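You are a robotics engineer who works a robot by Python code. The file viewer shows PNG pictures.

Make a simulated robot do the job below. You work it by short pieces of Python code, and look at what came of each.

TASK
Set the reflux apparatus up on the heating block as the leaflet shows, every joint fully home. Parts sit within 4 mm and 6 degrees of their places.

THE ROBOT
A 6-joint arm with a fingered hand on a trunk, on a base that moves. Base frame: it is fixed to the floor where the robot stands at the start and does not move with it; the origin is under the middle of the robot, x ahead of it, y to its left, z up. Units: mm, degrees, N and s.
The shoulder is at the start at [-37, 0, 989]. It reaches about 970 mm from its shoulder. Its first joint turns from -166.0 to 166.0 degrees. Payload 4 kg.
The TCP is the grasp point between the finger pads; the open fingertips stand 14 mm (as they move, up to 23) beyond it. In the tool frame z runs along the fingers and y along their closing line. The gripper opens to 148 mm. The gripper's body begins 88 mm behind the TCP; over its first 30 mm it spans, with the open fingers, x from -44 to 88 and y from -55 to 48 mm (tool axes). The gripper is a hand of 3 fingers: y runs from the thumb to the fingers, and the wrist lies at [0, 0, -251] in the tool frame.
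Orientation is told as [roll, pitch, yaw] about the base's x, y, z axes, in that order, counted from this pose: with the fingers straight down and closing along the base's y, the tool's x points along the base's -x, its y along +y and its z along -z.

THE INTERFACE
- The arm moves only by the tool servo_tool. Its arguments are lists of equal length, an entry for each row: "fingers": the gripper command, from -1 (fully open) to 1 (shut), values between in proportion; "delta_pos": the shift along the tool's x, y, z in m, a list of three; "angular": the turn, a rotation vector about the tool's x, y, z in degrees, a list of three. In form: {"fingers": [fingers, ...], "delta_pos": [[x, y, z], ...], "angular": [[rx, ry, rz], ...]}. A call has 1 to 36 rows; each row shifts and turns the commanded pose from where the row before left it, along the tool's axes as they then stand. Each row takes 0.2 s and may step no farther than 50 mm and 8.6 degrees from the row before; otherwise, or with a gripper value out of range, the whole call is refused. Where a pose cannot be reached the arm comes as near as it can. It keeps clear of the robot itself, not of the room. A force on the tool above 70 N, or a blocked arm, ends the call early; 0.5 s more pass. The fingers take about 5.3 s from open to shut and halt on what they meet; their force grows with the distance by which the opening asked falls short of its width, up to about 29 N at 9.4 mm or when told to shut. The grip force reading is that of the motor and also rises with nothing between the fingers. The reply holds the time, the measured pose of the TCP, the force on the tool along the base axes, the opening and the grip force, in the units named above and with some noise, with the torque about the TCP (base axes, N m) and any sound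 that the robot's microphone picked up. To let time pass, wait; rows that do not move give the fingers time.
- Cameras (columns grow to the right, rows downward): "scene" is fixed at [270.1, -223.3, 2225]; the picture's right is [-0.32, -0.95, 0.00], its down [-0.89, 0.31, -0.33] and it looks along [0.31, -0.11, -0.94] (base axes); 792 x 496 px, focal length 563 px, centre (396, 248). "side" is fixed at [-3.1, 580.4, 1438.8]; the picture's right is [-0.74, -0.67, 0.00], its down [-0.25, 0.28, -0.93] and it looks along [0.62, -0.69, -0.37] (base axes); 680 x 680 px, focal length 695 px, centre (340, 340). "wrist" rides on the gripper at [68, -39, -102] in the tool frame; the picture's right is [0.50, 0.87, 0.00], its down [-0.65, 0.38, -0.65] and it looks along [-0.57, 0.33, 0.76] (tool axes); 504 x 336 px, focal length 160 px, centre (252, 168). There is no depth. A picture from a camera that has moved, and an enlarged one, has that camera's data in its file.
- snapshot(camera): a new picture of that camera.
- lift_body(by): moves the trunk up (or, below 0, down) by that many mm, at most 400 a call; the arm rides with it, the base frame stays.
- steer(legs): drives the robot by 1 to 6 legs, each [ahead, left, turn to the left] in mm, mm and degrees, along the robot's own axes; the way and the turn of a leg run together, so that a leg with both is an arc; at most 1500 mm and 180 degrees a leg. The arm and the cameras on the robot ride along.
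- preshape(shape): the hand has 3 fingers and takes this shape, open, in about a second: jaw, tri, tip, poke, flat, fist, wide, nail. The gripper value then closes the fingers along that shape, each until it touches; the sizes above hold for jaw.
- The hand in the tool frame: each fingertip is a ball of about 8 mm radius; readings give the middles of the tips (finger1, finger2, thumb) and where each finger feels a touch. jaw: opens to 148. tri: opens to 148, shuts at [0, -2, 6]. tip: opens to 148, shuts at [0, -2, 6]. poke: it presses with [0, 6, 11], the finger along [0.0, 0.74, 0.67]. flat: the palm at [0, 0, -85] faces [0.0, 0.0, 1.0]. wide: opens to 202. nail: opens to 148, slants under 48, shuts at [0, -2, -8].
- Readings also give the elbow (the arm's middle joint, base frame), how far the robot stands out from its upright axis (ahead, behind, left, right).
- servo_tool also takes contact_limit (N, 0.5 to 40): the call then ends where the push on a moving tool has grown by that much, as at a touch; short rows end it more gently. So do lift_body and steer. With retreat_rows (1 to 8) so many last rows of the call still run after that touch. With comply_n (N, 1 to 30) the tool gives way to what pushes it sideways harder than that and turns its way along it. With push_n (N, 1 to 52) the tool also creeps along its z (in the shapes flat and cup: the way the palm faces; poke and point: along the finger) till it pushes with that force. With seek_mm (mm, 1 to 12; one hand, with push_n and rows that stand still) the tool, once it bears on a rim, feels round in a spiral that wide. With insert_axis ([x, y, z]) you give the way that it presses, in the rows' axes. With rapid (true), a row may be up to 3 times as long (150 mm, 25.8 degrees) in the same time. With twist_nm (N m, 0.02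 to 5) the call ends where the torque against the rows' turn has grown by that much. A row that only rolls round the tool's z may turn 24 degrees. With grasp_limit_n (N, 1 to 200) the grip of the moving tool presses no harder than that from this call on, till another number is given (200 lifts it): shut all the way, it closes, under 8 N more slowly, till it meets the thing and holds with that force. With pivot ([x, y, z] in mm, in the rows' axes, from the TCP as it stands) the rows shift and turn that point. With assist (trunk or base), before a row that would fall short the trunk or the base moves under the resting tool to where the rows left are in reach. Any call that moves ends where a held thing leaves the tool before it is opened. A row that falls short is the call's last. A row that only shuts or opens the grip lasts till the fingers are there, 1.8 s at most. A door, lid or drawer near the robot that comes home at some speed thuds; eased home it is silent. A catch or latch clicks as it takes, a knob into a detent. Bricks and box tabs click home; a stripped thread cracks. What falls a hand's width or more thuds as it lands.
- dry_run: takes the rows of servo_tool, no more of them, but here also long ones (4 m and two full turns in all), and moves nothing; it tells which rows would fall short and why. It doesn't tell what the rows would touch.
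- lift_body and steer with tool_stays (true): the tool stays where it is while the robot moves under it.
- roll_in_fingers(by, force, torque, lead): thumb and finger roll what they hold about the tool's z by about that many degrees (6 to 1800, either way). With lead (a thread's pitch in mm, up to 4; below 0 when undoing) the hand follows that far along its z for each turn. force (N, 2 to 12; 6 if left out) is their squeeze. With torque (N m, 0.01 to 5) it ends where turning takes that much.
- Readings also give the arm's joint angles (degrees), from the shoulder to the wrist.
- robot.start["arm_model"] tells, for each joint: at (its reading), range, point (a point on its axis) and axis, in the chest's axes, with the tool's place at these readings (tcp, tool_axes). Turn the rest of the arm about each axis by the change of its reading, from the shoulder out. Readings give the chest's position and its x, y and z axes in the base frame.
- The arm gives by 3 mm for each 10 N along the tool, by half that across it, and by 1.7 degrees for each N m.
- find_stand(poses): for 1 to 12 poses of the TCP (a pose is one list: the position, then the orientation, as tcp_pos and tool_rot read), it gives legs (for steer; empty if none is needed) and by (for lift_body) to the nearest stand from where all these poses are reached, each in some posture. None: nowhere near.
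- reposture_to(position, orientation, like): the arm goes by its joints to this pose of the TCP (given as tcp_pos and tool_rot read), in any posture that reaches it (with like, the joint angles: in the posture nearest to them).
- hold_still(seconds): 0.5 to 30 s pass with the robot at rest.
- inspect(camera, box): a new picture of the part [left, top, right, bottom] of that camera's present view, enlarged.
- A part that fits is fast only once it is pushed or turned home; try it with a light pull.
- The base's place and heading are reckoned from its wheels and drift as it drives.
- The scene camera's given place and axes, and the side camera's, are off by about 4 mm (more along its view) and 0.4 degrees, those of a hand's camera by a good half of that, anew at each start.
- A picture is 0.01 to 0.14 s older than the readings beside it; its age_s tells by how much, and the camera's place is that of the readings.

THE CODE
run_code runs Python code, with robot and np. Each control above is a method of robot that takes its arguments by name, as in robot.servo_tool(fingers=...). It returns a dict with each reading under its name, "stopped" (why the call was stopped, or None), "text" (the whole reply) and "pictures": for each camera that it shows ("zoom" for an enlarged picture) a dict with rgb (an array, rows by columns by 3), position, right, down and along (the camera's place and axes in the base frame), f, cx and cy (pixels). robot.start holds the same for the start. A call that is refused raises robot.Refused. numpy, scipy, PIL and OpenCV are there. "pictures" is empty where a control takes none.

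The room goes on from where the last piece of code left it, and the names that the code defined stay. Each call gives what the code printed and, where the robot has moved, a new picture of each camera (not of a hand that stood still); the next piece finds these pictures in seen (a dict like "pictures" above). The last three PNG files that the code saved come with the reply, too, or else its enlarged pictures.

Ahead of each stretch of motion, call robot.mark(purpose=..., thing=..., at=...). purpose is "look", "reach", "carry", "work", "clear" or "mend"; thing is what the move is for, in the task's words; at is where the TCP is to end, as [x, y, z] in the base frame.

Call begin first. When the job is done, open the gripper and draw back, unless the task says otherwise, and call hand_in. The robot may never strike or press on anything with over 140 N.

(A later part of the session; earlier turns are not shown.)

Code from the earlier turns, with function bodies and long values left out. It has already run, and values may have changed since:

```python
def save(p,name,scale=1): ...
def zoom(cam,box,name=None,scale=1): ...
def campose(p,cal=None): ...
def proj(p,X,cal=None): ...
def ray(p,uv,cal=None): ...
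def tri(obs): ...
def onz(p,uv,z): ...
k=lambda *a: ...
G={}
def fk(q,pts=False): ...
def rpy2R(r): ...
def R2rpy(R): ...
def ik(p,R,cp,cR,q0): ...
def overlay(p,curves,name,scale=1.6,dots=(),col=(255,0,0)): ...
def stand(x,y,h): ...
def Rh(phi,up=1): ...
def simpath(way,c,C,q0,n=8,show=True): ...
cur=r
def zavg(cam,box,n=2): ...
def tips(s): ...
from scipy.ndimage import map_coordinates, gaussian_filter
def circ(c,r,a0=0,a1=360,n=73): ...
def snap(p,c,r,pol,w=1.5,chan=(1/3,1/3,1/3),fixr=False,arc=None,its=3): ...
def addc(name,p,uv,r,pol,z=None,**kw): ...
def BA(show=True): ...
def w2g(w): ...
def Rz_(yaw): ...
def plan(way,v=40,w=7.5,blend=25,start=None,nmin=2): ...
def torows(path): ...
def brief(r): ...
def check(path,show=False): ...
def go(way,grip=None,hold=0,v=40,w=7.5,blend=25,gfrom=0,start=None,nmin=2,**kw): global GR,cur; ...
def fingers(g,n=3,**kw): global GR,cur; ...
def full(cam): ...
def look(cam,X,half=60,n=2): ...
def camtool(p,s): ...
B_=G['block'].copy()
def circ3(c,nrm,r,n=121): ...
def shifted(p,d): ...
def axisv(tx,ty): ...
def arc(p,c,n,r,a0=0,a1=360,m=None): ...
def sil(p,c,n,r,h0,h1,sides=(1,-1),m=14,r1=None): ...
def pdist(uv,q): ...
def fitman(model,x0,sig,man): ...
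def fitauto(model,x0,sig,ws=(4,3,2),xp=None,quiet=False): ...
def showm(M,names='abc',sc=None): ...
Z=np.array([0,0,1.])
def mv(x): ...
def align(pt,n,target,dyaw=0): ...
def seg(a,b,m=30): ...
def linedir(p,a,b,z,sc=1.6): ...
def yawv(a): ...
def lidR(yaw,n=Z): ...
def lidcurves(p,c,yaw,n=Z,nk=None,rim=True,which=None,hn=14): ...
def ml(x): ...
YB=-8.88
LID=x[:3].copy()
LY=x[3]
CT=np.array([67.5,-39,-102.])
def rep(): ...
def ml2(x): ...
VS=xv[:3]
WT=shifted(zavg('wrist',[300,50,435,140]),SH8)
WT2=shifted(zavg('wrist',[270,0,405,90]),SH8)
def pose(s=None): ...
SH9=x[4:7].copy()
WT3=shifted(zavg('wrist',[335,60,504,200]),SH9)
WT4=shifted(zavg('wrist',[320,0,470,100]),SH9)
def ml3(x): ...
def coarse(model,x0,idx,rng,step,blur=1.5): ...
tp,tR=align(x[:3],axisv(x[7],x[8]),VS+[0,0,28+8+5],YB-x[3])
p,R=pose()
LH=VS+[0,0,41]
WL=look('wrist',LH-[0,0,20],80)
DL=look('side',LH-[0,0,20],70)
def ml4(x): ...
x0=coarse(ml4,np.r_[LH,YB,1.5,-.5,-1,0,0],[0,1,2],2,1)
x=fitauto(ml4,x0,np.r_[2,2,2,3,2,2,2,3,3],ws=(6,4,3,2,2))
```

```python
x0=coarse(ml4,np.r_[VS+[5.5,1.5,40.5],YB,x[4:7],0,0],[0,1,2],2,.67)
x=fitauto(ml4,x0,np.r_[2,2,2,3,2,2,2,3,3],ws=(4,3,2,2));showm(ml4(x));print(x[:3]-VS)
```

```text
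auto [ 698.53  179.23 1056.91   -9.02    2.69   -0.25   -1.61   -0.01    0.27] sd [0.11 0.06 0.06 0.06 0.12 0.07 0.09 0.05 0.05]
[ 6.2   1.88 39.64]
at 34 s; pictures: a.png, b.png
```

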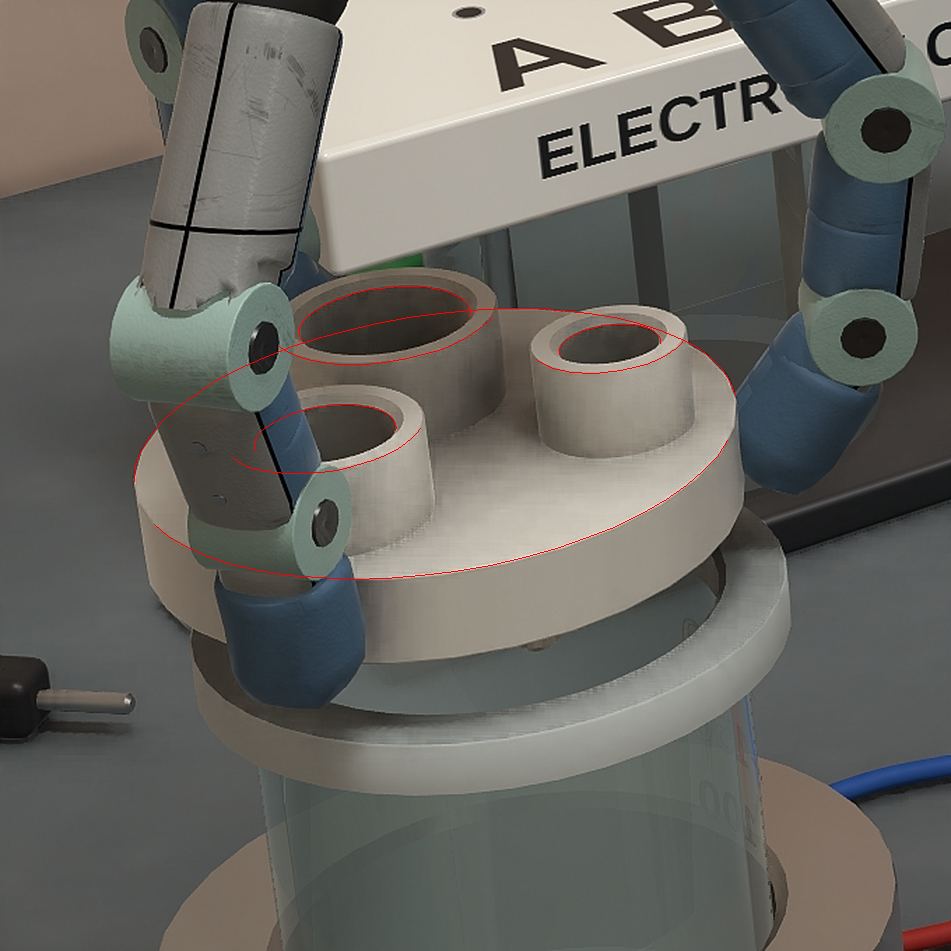

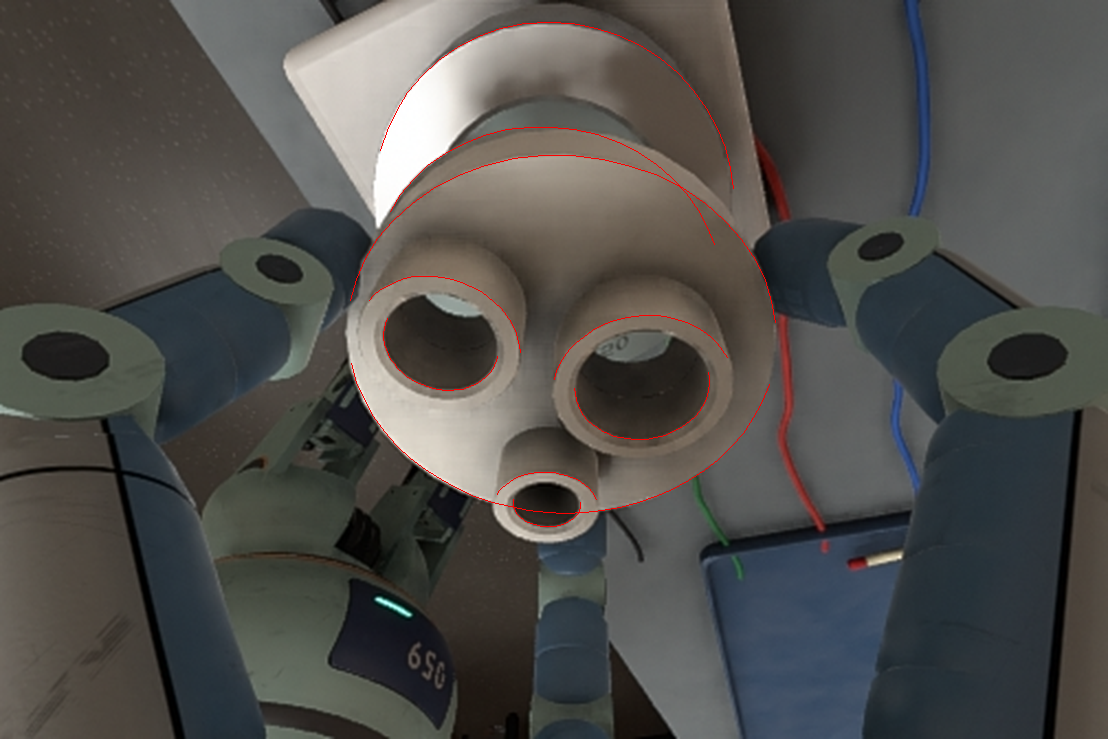

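```python
p,R=pose()
r=go([(p+[-6.2,-1.9,-1.5],R)],v=8,start=(p,R));rep()
WL=look('wrist',LH-[0,0,20],80);DL=look('side',LH-[0,0,20],70)
def ml5(x):
    Wp=shifted(WL,x[4:7]);return [(Wp,[arc(Wp,B_,Z,55,-80,80)])]
x0=np.r_[VS+[0,0,38.1],x[3:]]
xs=fitauto(ml5,x0,np.ones(9)*1.,ws=(5,3,2),quiet=True);x0[4:7]=xs[4:7]
x0=coarse(ml4,x0,[0,1,2],2,.67)
x=fitauto(ml4,x0,np.r_[2,2,2,3,2,2,2,3,3],ws=(4,3,2,2));showm(ml4(x)[:1],sc=1);e=x[:3]-VS;print(e)
if np.hypot(e[0],e[1])<0.9:
    p,R=pose();r=go([(p+[-e[0],-e[1],-2],R),(p+[-e[0],-e[1],-15],R)],v=3,start=(p,R),contact_limit=6)
    DL=look('side',LH-[0,0,20],70);overlay(DL,lidcurves(DL,VS+[0,0,28],YB),'b.png',1.4)
```

```text
time_s: 34.4 | tcp_pos: [689.8, 174.7, 1041.8] | tool_rot: [-0.2, 0.2, -150.1] | ft_force: [0.3, -0.6, -1.3] | wrist_torque: [0.0, 0.01, -0.01] | grip_width: 82.4 | finger_force: 11.8 | fingertips: [[41.5, 25.0, 6.7], [-37.6, 21.4, 5.4], [-0.2, -52.5, 6.1]] | touch: [[37.9, 21.4, 6.4], [-33.2, 17.6, 6.0], [-0.9, -47.1, 6.4]] | joint angles: [-34.3, 28.5, 0.0, 91.8, -3.2, 55.5, 96.1] | joints allow a turn about the tool's z of: [70.0, -260.0] | chest position: [209.1, -125.7, 1163.1]
tcp [ 689.8  174.7 1041.8] via cam [ 689.66  172.83 1042.13] fk [ 689.61  173.66 1040.91]
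auto [ 692.52  177.06 1055.4    -8.99    3.5    -0.34   -1.04   -0.1     0.16] sd [0.1  0.06 0.06 0.06 0.11 0.06 0.09 0.05 0.05]
[ 0.19 -0.29 38.13]
time_s: 36.6 | tcp_pos: [689.2, 176.3, 1031.2] | tool_rot: [-0.2, 0.1, -150.2] | ft_force: [0.5, 0.1, 0.6] | wrist_torque: [0.0, 0.01, -0.03] | grip_width: 82.0 | finger_force: 12.4 | fingertips: [[41.5, 25.0, 6.7], [-37.6, 21.4, 5.4], [-0.2, -52.5, 6.1]] | touch: [[38.0, 22.7, 5.1], [-33.0, 18.0, 6.0], [-0.3, -47.3, 5.4]] | joint angles: [-34.3, 29.2, 0.0, 92.3, -3.2, 54.2, 96.1] | joints allow a turn about the tool's z of: [70.0, -260.0] | chest position: [209.1, -125.7, 1163.1] | stopped in row 8: the force on the tool changed by as much as was asked; the commanded pose now lies on the row's line, as far along as the tool got
at 37 s; pictures: scene, wrist, side, a.png, b.png
```

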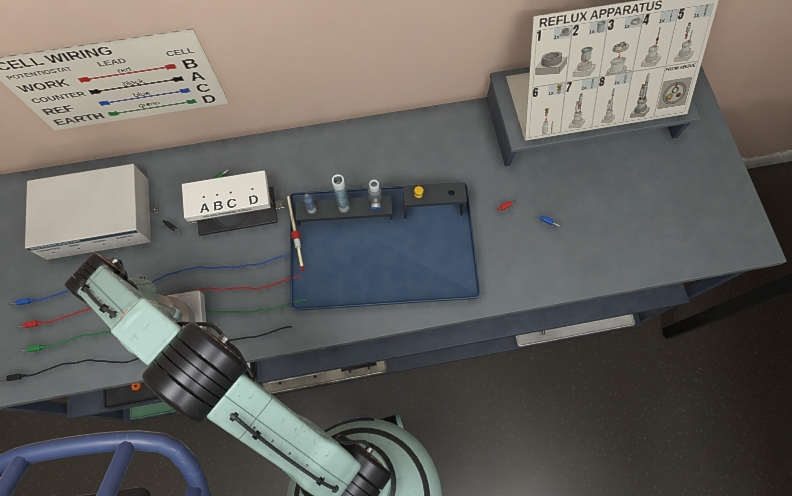

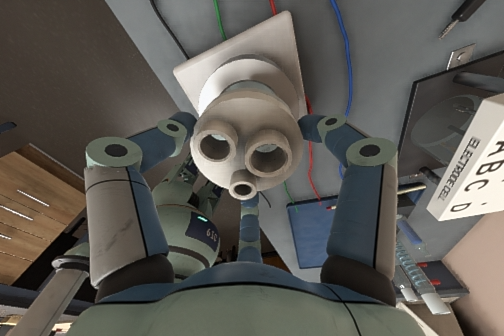

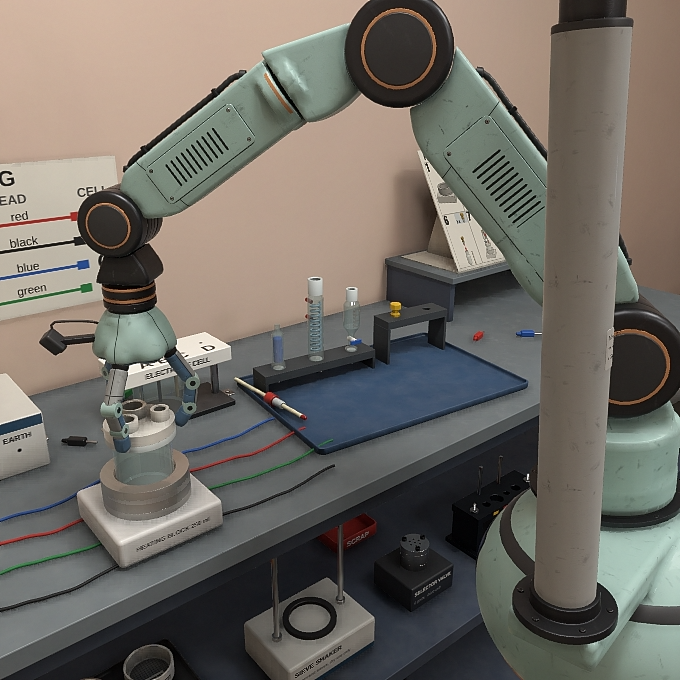

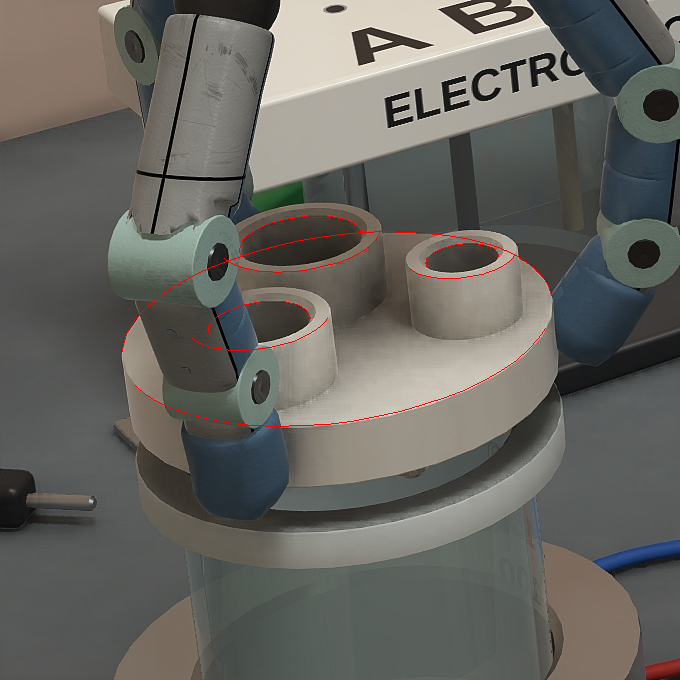

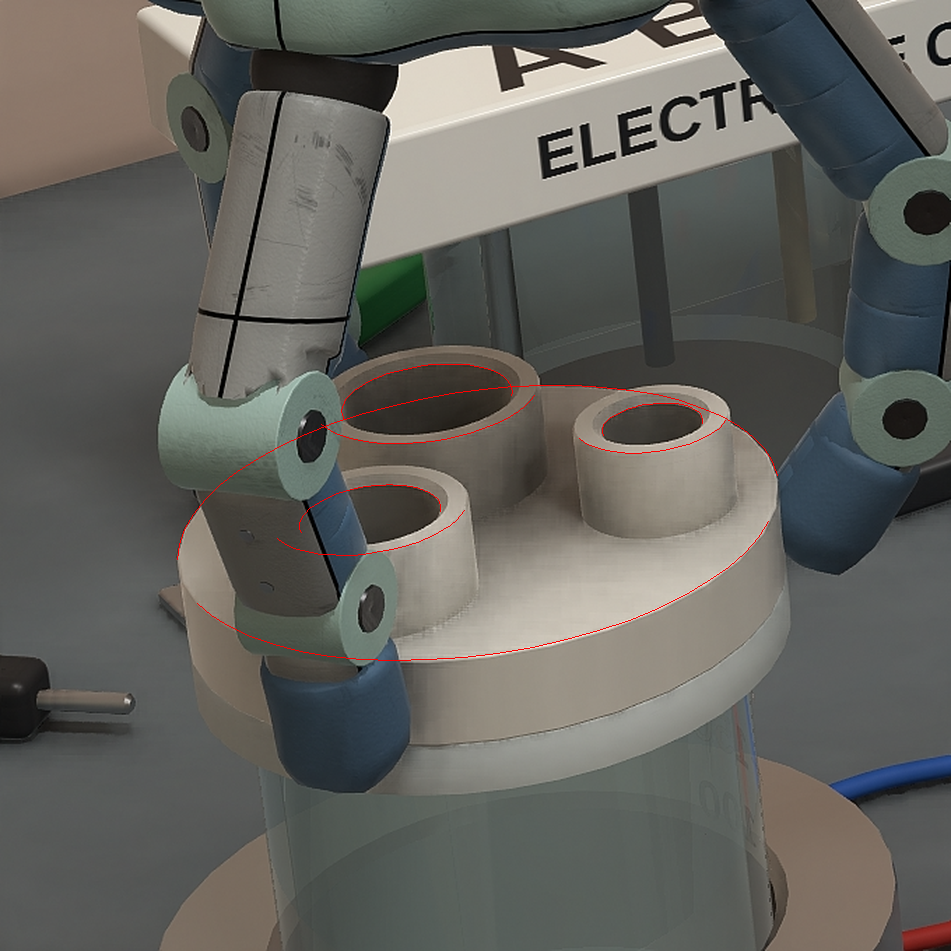

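```python
TC=np.array([823,-156,895.]);ST_=look('scene',TC,115);DT=zavg('side',[222,345,335,458])
def dirv(az,el): return np.cos(np.radians(el))*yawv(az)+np.sin(np.radians(el))*Z
def thcurves(p,c,n,d):
    rc,hc,rk,lk,rs,lt,lb=d
    return sil(p,c,n,rc,-hc+1.5,hc-1.5)+sil(p,c,n,rk,-hc-lk+2,-hc-3)+sil(p,c,n,rs,hc+12,lt-3,m=25)+sil(p,c,n,rs,-lb+12,-hc-lk-3,m=25)+[arc(p,c+(hc-1)*n,n,rc,-80,80),arc(p,c-hc*n,n,rk,-80,80),arc(p,c-(hc+lk)*n,n,rs,-70,70,8),arc(p,c+lt*n,n,rs-.3,-70,70,8),arc(p,c-lb*n,n,2,100,260,8)]
def mt(x): return [(p_,thcurves(p_,x[:3],dirv(x[3],x[4]),x[5:])) for p_ in (ST_,DT,WT3,WT,WT2,WT4)]
x0=np.r_[TC,-5.3,0.9,11,10,7,22,3.5,106,97.5]
x0=coarse(mt,x0,[0,1,2],[2,1,1],.5)
xt=fitauto(mt,x0,np.r_[2,2,2,1,1,1,2,1,2,.5,3,3],ws=(6,4,3,2,2));showm(mt(xt)[:2],sc=1.8)
```

```text
auto [ 819.29 -155.58  894.6    -5.44    0.87   10.52    9.34    7.05   22.52    3.53  108.78   94.99] sd [0.05 0.01 0.02 0.01 0.02 0.02 0.05 0.01 0.09 0.01 0.11 0.09]
at 37 s; pictures: a.png, b.png
```

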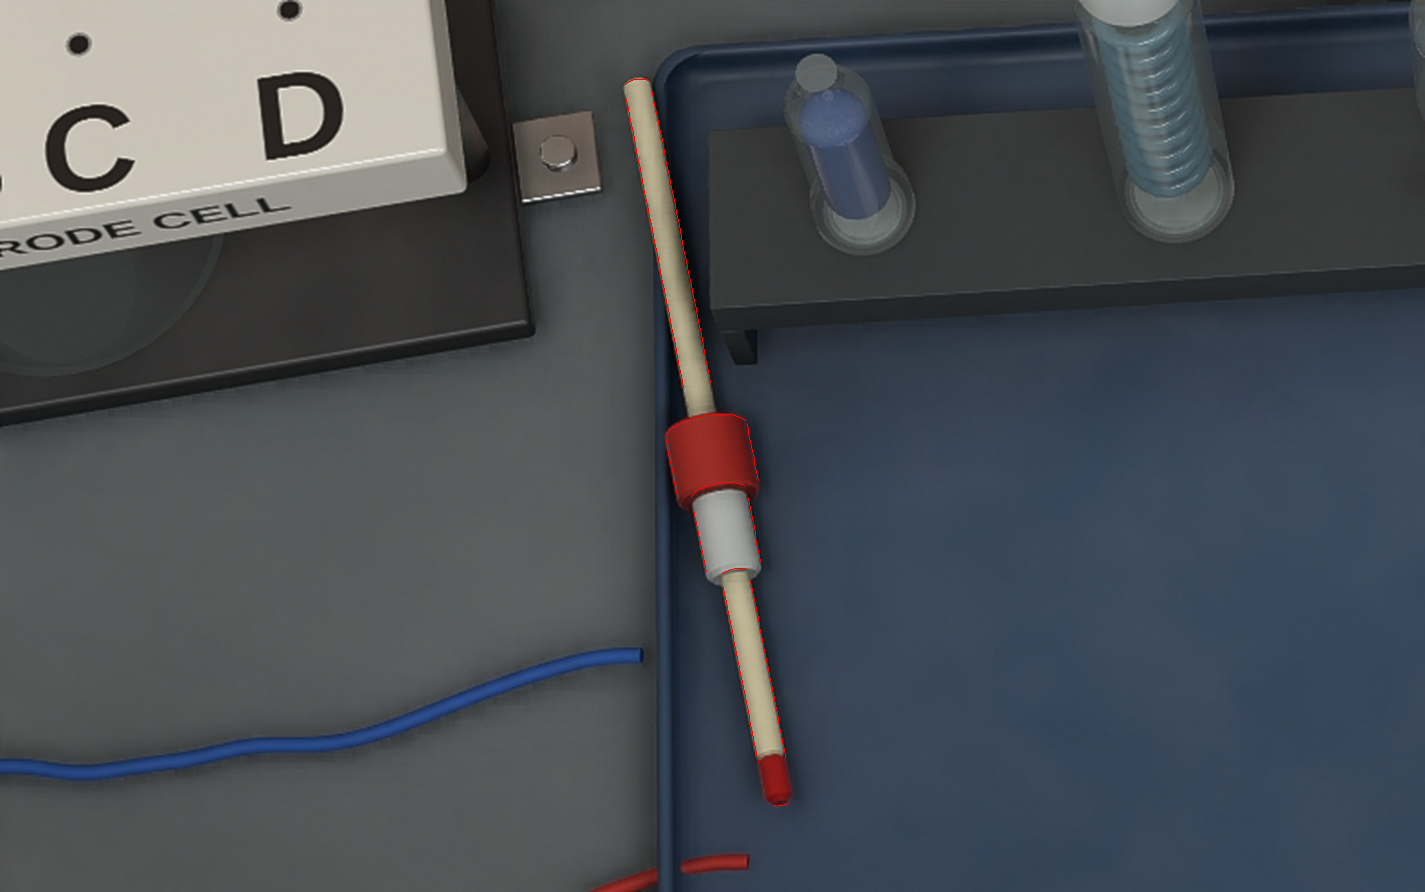

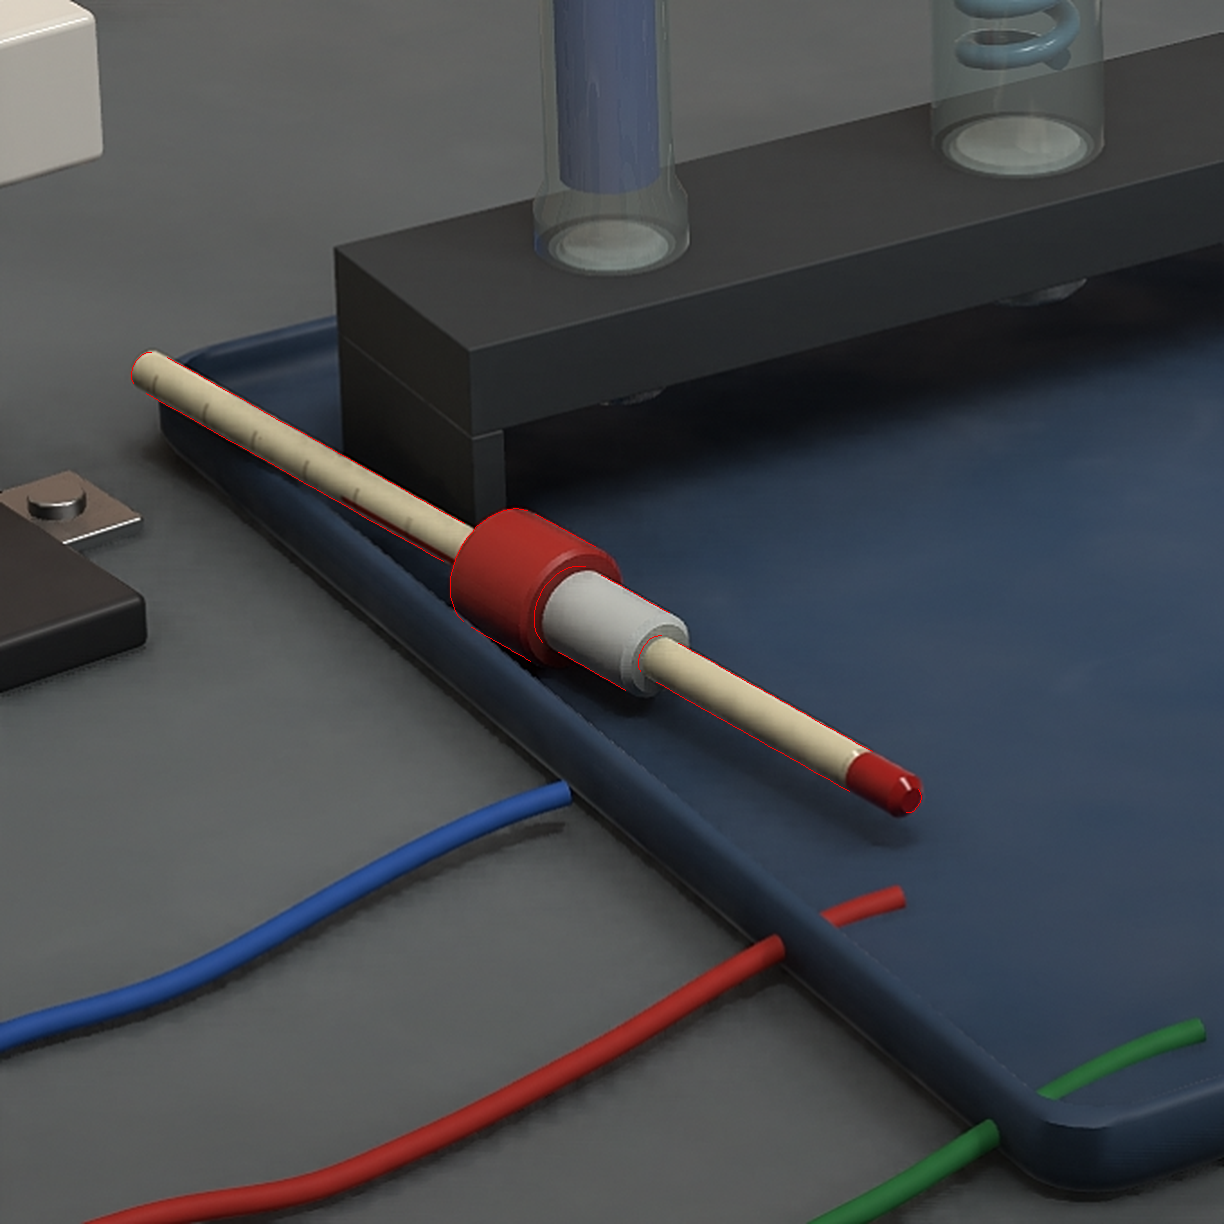

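```python
TC=xt[:3].copy();TA=dirv(xt[3],xt[4]);TB=np.cross(Z,TA);TB/=np.linalg.norm(TB);TU=np.cross(TA,TB);TR=np.c_[TA,TB,TU];TD=xt[5:].copy()
loc=lambda X:(TR.T@(np.array(X)-TC)).round(1)
for v in (150,300,400,460,550,700,800): print('rim outer',loc(onz(ST_,np.array([654+v/200,v])/1.8,891)),'inner',loc(onz(ST_,np.array([669+v/200,v])/1.8,891)))
print('rim side edge',[loc(onz(DT,np.array(q)/1.8,892)) for q in [(600,715),(800,895)]],'bottom',[loc(onz(DT,np.array(q)/1.8,880)) for q in [(500,735),(700,905)]])
print('wrist outer',[loc(onz(WT3,np.array(q)/2.6,891)) for q in [(862,20),(857,200),(843,560)]])
for n in ['rackFL','rackBL','rackFR','dry','cond']: print(n,loc(G[n]))
X,e=tri([(ST_,np.array([446,148])/1.8),(DT,np.array([97,12])/1.8)]);print('cell top FR',X,loc(X),e)
X,e=tri([(ST_,np.array([531,323])/1.8),(DT,np.array([144,597])/1.8)]);print('cell base FR',X,loc(X),e)
X,e=tri([(ST_,np.array([600,187])/1.8),(DT,np.array([140,517])/1.8)]);print('bracket',X,loc(X),e)
```

```text
rim outer [91.5 -0.7 -5. ] inner [90.5 -4.5 -5. ]
rim outer [49.2  6.7 -4.4] inner [48.2  2.9 -4.3]
rim outer [21.4 11.6 -3.9] inner [20.5  7.8 -3.9]
rim outer [ 4.9 14.4 -3.7] inner [ 4.  10.7 -3.7]
rim outer [-19.5  18.7  -3.3] inner [-20.4  15.   -3.3]
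rim outer [-59.7  25.7  -2.7] inner [-60.6  22.   -2.7]
rim outer [-86.1  30.4  -2.3] inner [-87.   26.7  -2.3]
rim side edge [array([-38.7,  16.5,  -2. ]), array([-105.1,   30.3,   -1. ])] bottom [array([-14.9,  18.6, -14.4]), array([-80.3,  29.9, -13.4])]
wrist outer [array([-30.3,  20.3,  -3.1]), array([-10.4,  17. ,  -3.4]), array([45.9,  7.4, -4.3])]
rackFL [ 29.1 -10.2  29.1]
rackBL [ 78.1 -18.5  28.4]
rackFR [ -11.7 -246.1   29.7]
dry [ 48.1 -53.2 113.4]
cond [  35.  -132.   185.6]
cell top FR [ 880.   -121.43  989.05] [58.6 39.7 93.6] [0.3838163014103697, 0.3838163014099748]
cell base FR [ 875.22 -120.63  887.06] [52.2 40.1 -8.3] [0.120431149605842, 0.1204311496059784]
bracket [ 909.6  -147.9   880.67] [ 89.   16.2 -15.3] [0.16740498399998247, 0.16740498399993103]
at 37 s; pictures: none, as the robot has not moved
```

```python
robot.mark(purpose='clear',thing='three-neck lid',at=[690,175,1085])
fingers(w2g(106),n=1)
p,R=pose()
hov=TC+TR@[11.7,3.8,50]
robot.mark(purpose='reach',thing='thermometer',at=(TC+TR@[11.7,3.8,12]).round().tolist())
r=go([(p+[0,0,55],R),([800,-140,1040],Rz_(-135.4)),(hov,Rz_(-135.4))],grip=w2g(44),gfrom=4,blend=25,hold=2);rep()
p,R=pose()
DH=look('side',p+[0,0,20],90);overlay(DH,[],'a.png',1.8,dots=tips(cur))
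WH=look('wrist',TC,75);overlay(WH,thcurves(WH,TC,TA,TD),'b.png',2.4)
LS=VS+[0,0,28];SL=look('scene',LS,60);DL=look('side',LS,60)
x=fitauto(lambda x:[(p_,lidcurves(p_,x[:3],x[3],axisv(*x[4:]))) for p_ in (SL,DL)],np.r_[LS,YB,0,0],np.ones(6)*2,ws=(4,3,2));LS=x[:3].copy();LYS=x[3];print(LS-VS)
```

```text
time_s: 37.8 | tcp_pos: [689.7, 173.7, 1030.2] | tool_rot: [-0.2, 0.1, -150.2] | ft_force: [-1.3, 0.3, 0.1] | mean force: [0.12, 0.0, 0.07] | wrist_torque: [-0.01, 0.0, 0.04] | grip_width: 105.6 | finger_force: 0.0 | fingertips: [[53.4, 31.5, 6.8], [-52.9, 29.9, 5.6], [-0.2, -59.6, 5.9]] | joint angles: [-34.3, 29.3, 0.0, 92.4, -3.2, 54.1, 96.2] | joints allow a turn about the tool's z of: [70.0, -260.0] | chest position: [209.1, -125.7, 1163.1]
time_s: 41.2 | tcp_pos: [830.2, -153.1, 947.4] | tool_rot: [0.1, 0.1, -135.2] | ft_force: [0.5, -0.4, -0.5] | mean force: [0.18, 0.26, -0.15] | wrist_torque: [0.01, 0.0, -0.02] | grip_width: 43.7 | finger_force: 0.1 | fingertips: [[25.7, 15.2, 6.3], [-26.3, 15.0, 6.5], [0.7, -29.8, 6.6]] | joint angles: [2.6, 42.4, 0.0, 81.9, 0.3, 50.6, 42.4] | joints allow a turn about the tool's z of: [130.0, -210.0] | chest position: [209.0, -125.7, 1163.1]
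tcp [ 830.2 -153.1  947.4] via cam [ 834.14 -154.04  946.75] fk [ 831.8  -152.26  946.59]
auto [ 692.    177.64 1045.43   -9.12   -0.07    0.03] sd [0.03 0.02 0.02 0.08 0.05 0.05]
[-0.33  0.29 28.16]
at 41 s; pictures: scene, wrist, side, a.png, b.png
```

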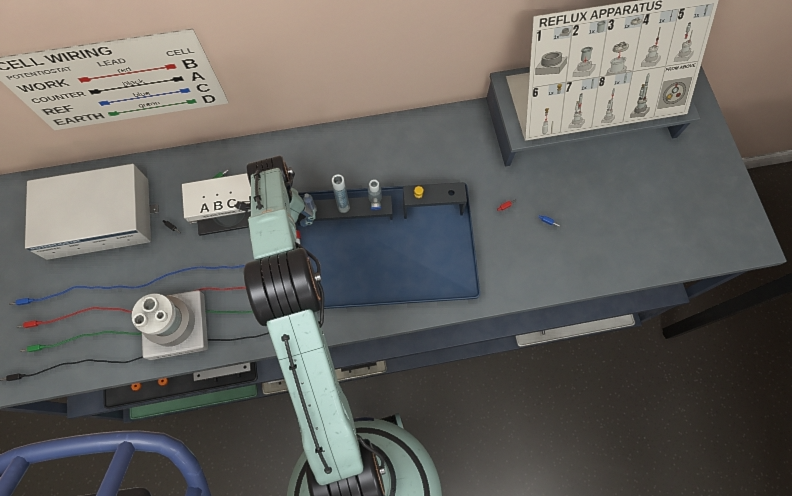

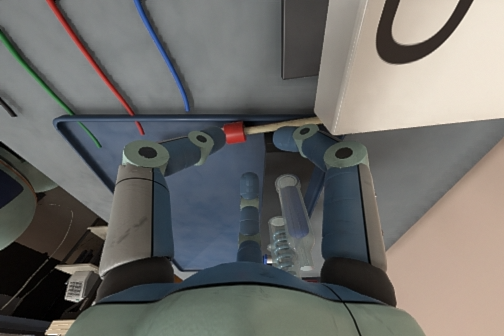

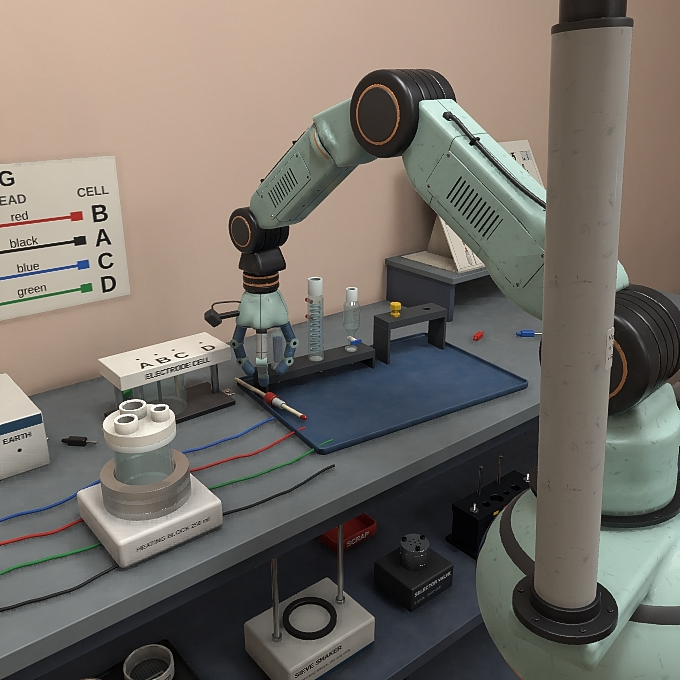

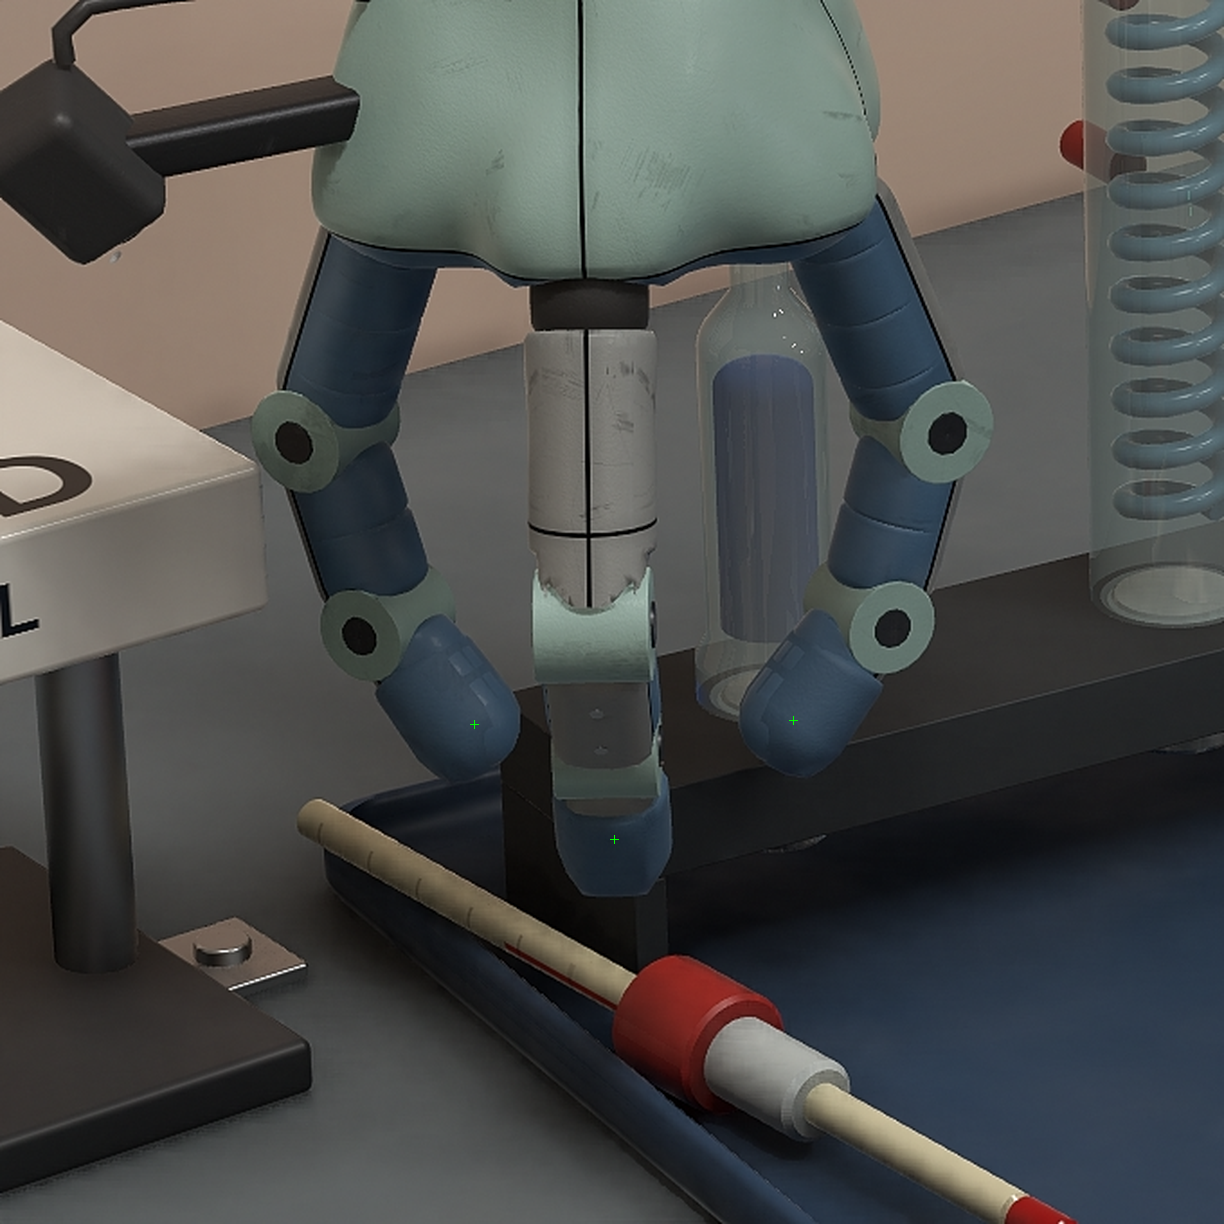

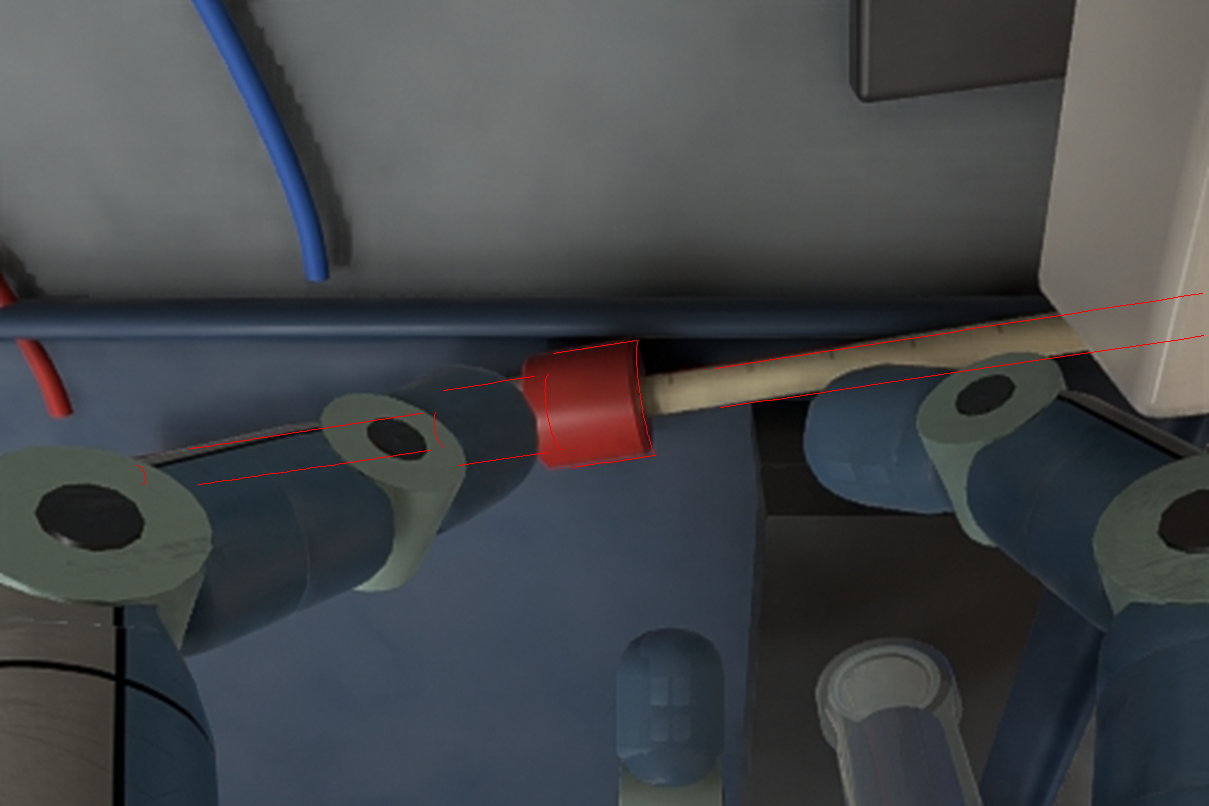

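```python
p,R=pose();ptrue=np.array([832.3,-153.6,946.3]);print(p,loc(ptrue))
tgt=TC+TR@[11.0,4.3,13]
r=go([(p+(tgt-ptrue),R)],grip=w2g(36),v=5,start=(p,R),contact_limit=2.5);rep()
p,R=pose()
DH=look('side',p+[0,0,10],80);overlay(DH,[],'a.png',1.8,dots=tips(cur))
WH=look('wrist',TC+[8,0,0],45);overlay(WH,thcurves(WH,TC,TA,TD),'b.png',2.4,dots=tips(cur))
print([loc(t) for t in tips(cur)])
```

```text
[ 831.99 -152.91  946.83] [13.6  3.2 51.5]
time_s: 44.2 | tcp_pos: [830.2, -150.5, 909.4] | tool_rot: [0.2, 0.2, -135.2] | ft_force: [-0.7, 0.5, 0.5] | wrist_torque: [0.03, -0.01, 0.01] | grip_width: 35.4 | finger_force: 0.0 | fingertips: [[21.9, 13.7, 6.2], [-21.7, 12.6, 6.1], [0.0, -25.4, 6.1]] | touch: [-, -, [-4.0, -28.3, 14.9]] | joint angles: [2.5, 45.6, 0.0, 82.7, 0.3, 46.5, 42.5] | joints allow a turn about the tool's z of: [130.0, -210.0] | chest position: [209.1, -125.7, 1163.1] | stopped in row 10: the force on the tool changed by as much as was asked; the commanded pose now lies on the row's line, as far along as the tool got
tcp [ 830.2 -150.5  909.4] via cam [ 830.69 -151.04  908.9 ] fk [ 830.59 -151.34  909.48]
[array([35.1, 14.2,  8.2]), array([  6.3, -18.6,   8.6]), array([-9. , 22.3,  8.7])]
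at 44 s; pictures: scene, wrist, side, a.png, b.png
```

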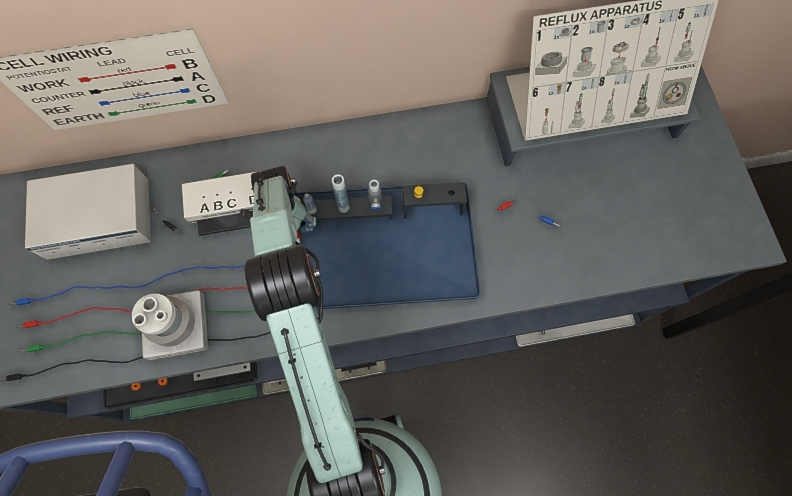

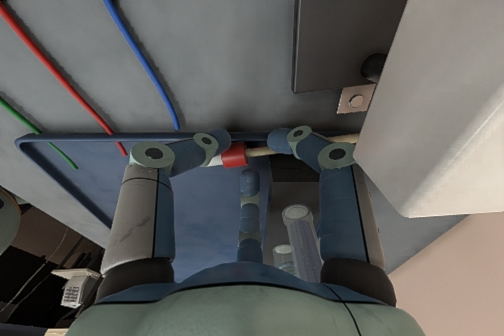

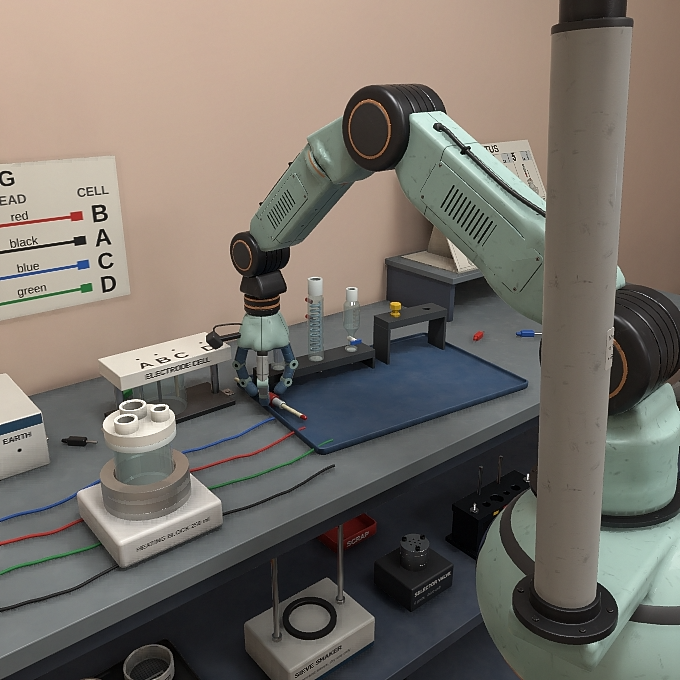

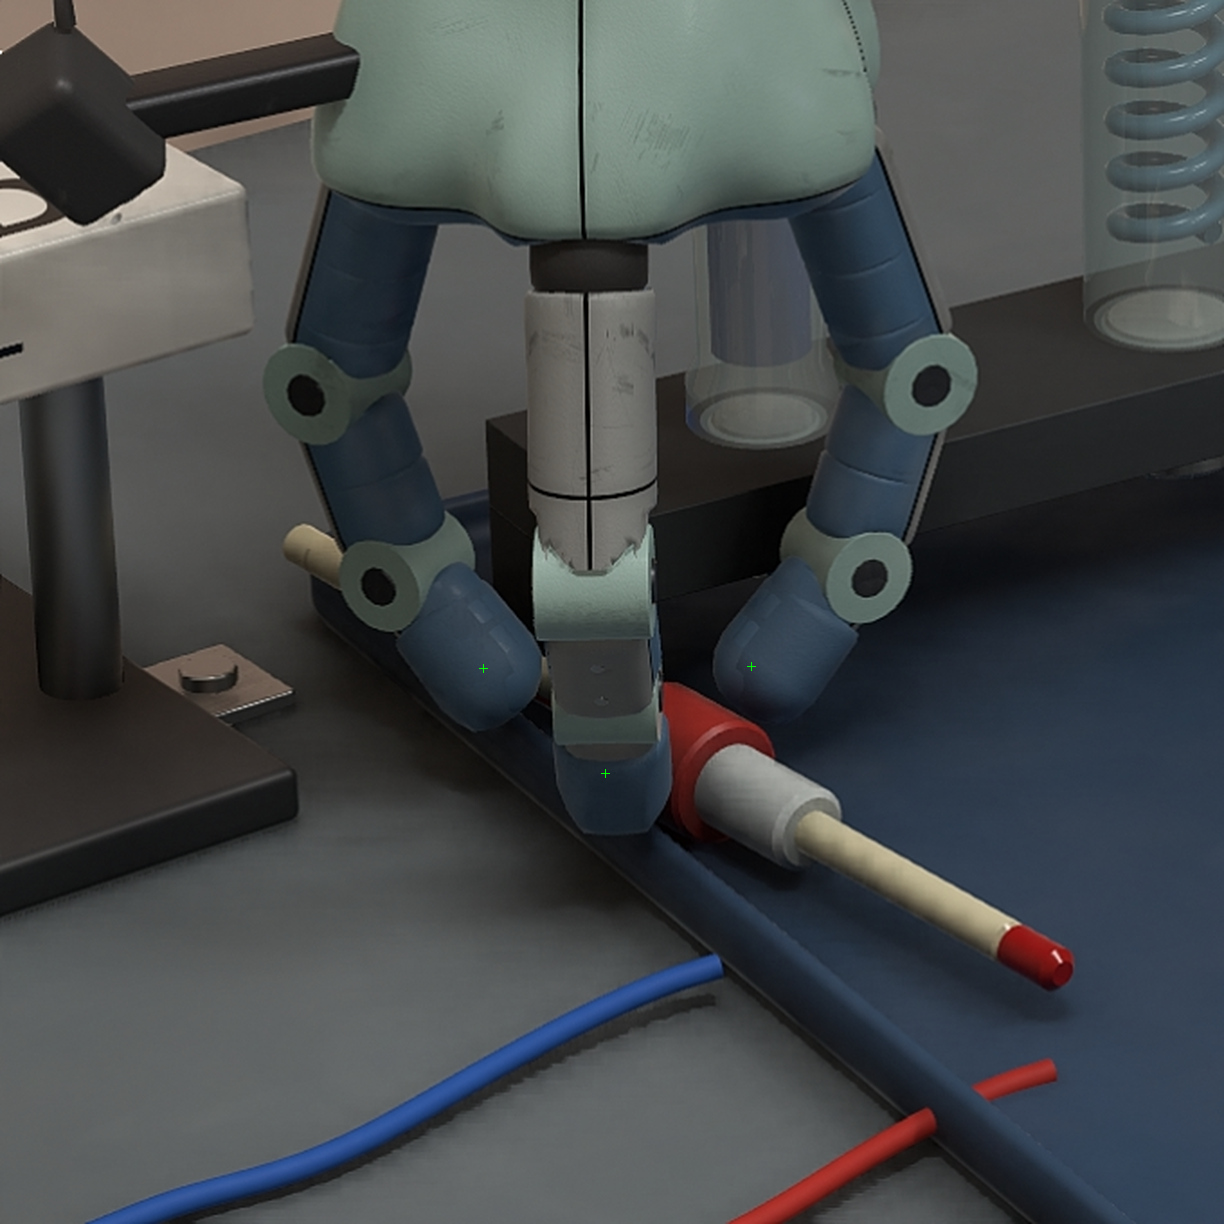

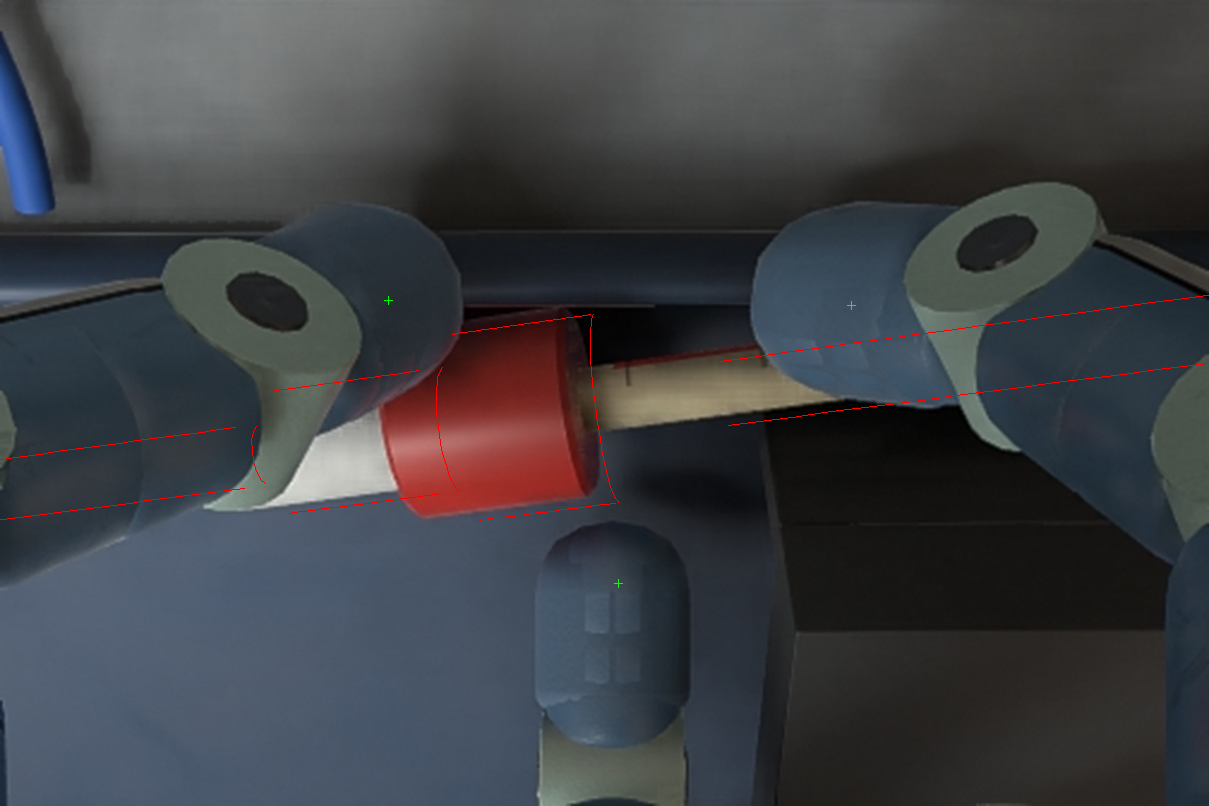

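```python
def mt2(x):
    Wp=shifted(WH,x[5:8]);n=dirv(x[3],x[4]);c=x[:3]
    return [(DH,sil(DH,c,n,7,-30,-14)+sil(DH,c,n,3.53,-83,-35,m=25)+[arc(DH,c-32*n,n,3.5,-70,70,8),arc(DH,c-95*n,n,2,100,260,8),arc(DH,c+108.8*n,n,3.2,-70,70,8)]),
            (Wp,sil(Wp,c,n,10.5,-7,8)+sil(Wp,c,n,3.53,11,27)+[arc(Wp,c-8.2*n,n,10.5,-80,80),arc(Wp,c+8.2*n,n,10.5,-80,80),seg(G['rackFL'],G['rackFL']+(G['rackBL']-G['rackFL'])*.6,15),seg(G['rackFL'],G['rackFL']+(G['rackFR']-G['rackFL'])*.08,15)])]
x0=coarse(mt2,np.r_[xt[:5],3.5,-2,-1],[5,6,7],1.5,.5)
x=fitauto(mt2,x0,np.r_[1,1,.1,1,.2,2,2,1],ws=(5,3,2,2));print(xt[:5]);showm(mt2(x)[1:])
ptrue=np.array(WH['position'])+x[5:8]-R@CT-1.2*np.array(WH['right']);print(ptrue,loc(ptrue),[loc(t) for t in ptrue+np.array(cur['fingertips'])@R.T])
```

```text
auto [ 819.05 -155.46  894.72   -5.46    0.89    3.03   -0.95    1.07] sd [0.08 0.1  0.06 0.05 0.04 0.06 0.32 0.33]
[ 819.29 -155.58  894.6    -5.44    0.87]
[ 832.56 -151.67  909.97] [13.1  5.1 15.2] [array([37.5, 13.2,  8.7]), array([  8.8, -19.6,   9.1]), array([-6.5, 21.4,  9.3])]
at 44 s; pictures: a.png
```

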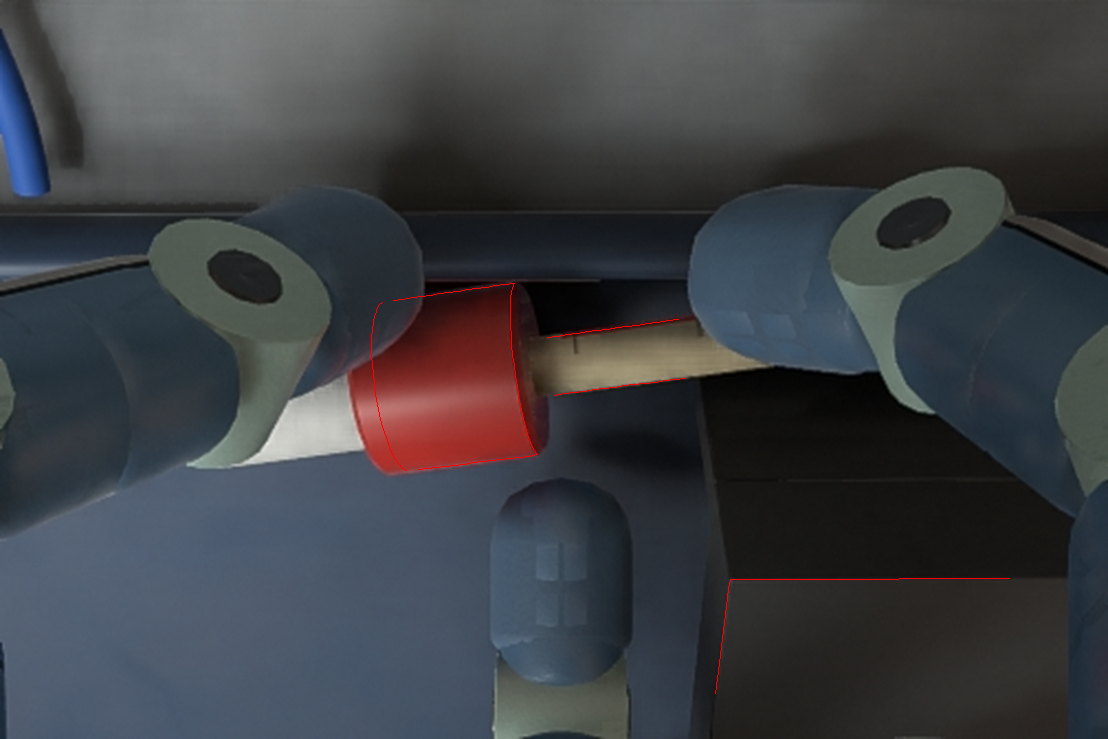

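```python
p,R=pose()
r=go([(p+TR@[-2.2,-0.8,0.4],R)],v=5,start=(p,R),nmin=1)
r=fingers(1,n=1,grasp_limit_n=6)
if cur['finger_force']<4: r=fingers(1,n=1)
p,R=pose()
DH=look('side',p+[0,0,10],80);overlay(DH,thcurves(DH,TC,TA,TD),'a.png',1.6,dots=tips(cur))
WH=look('wrist',TC+[8,0,0],45);overlay(WH,[],'b.png',2.2,dots=tips(cur))
```

```text
time_s: 44.8 | tcp_pos: [827.6, -150.6, 908.9] | tool_rot: [0.2, 0.2, -135.2] | ft_force: [0.4, 0.1, 1.3] | wrist_torque: [0.0, -0.03, 0.0] | grip_width: 35.4 | finger_force: 0.0 | fingertips: [[21.9, 13.7, 6.2], [-21.7, 12.6, 6.1], [0.0, -25.4, 6.1]] | joint angles: [2.5, 45.3, 0.0, 83.4, 0.3, 46.2, 42.5] | joints allow a turn about the tool's z of: [130.0, -210.0] | chest position: [209.1, -125.7, 1163.1]
time_s: 46.9 | tcp_pos: [827.5, -150.5, 908.4] | tool_rot: [0.2, 0.1, -135.2] | ft_force: [-0.6, 0.7, 0.3] | mean force: [0.23, -0.04, 1.32] | wrist_torque: [0.0, 0.04, -0.01] | grip_width: 16.9 | finger_force: 4.5 | fingertips: [[5.9, 1.2, 4.0], [-16.9, 9.6, 4.8], [-0.4, -15.8, 4.8]] | touch: [[2.1, 2.7, 11.2], [-13.7, 6.1, 7.2], [-4.6, -11.5, 7.5]] | joint angles: [2.5, 45.4, 0.0, 83.4, 0.3, 46.1, 42.5] | joints allow a turn about the tool's z of: [130.0, -210.0] | chest position: [209.0, -125.7, 1163.1]
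at 47 s; pictures: scene, wrist, side, a.png, b.png
```

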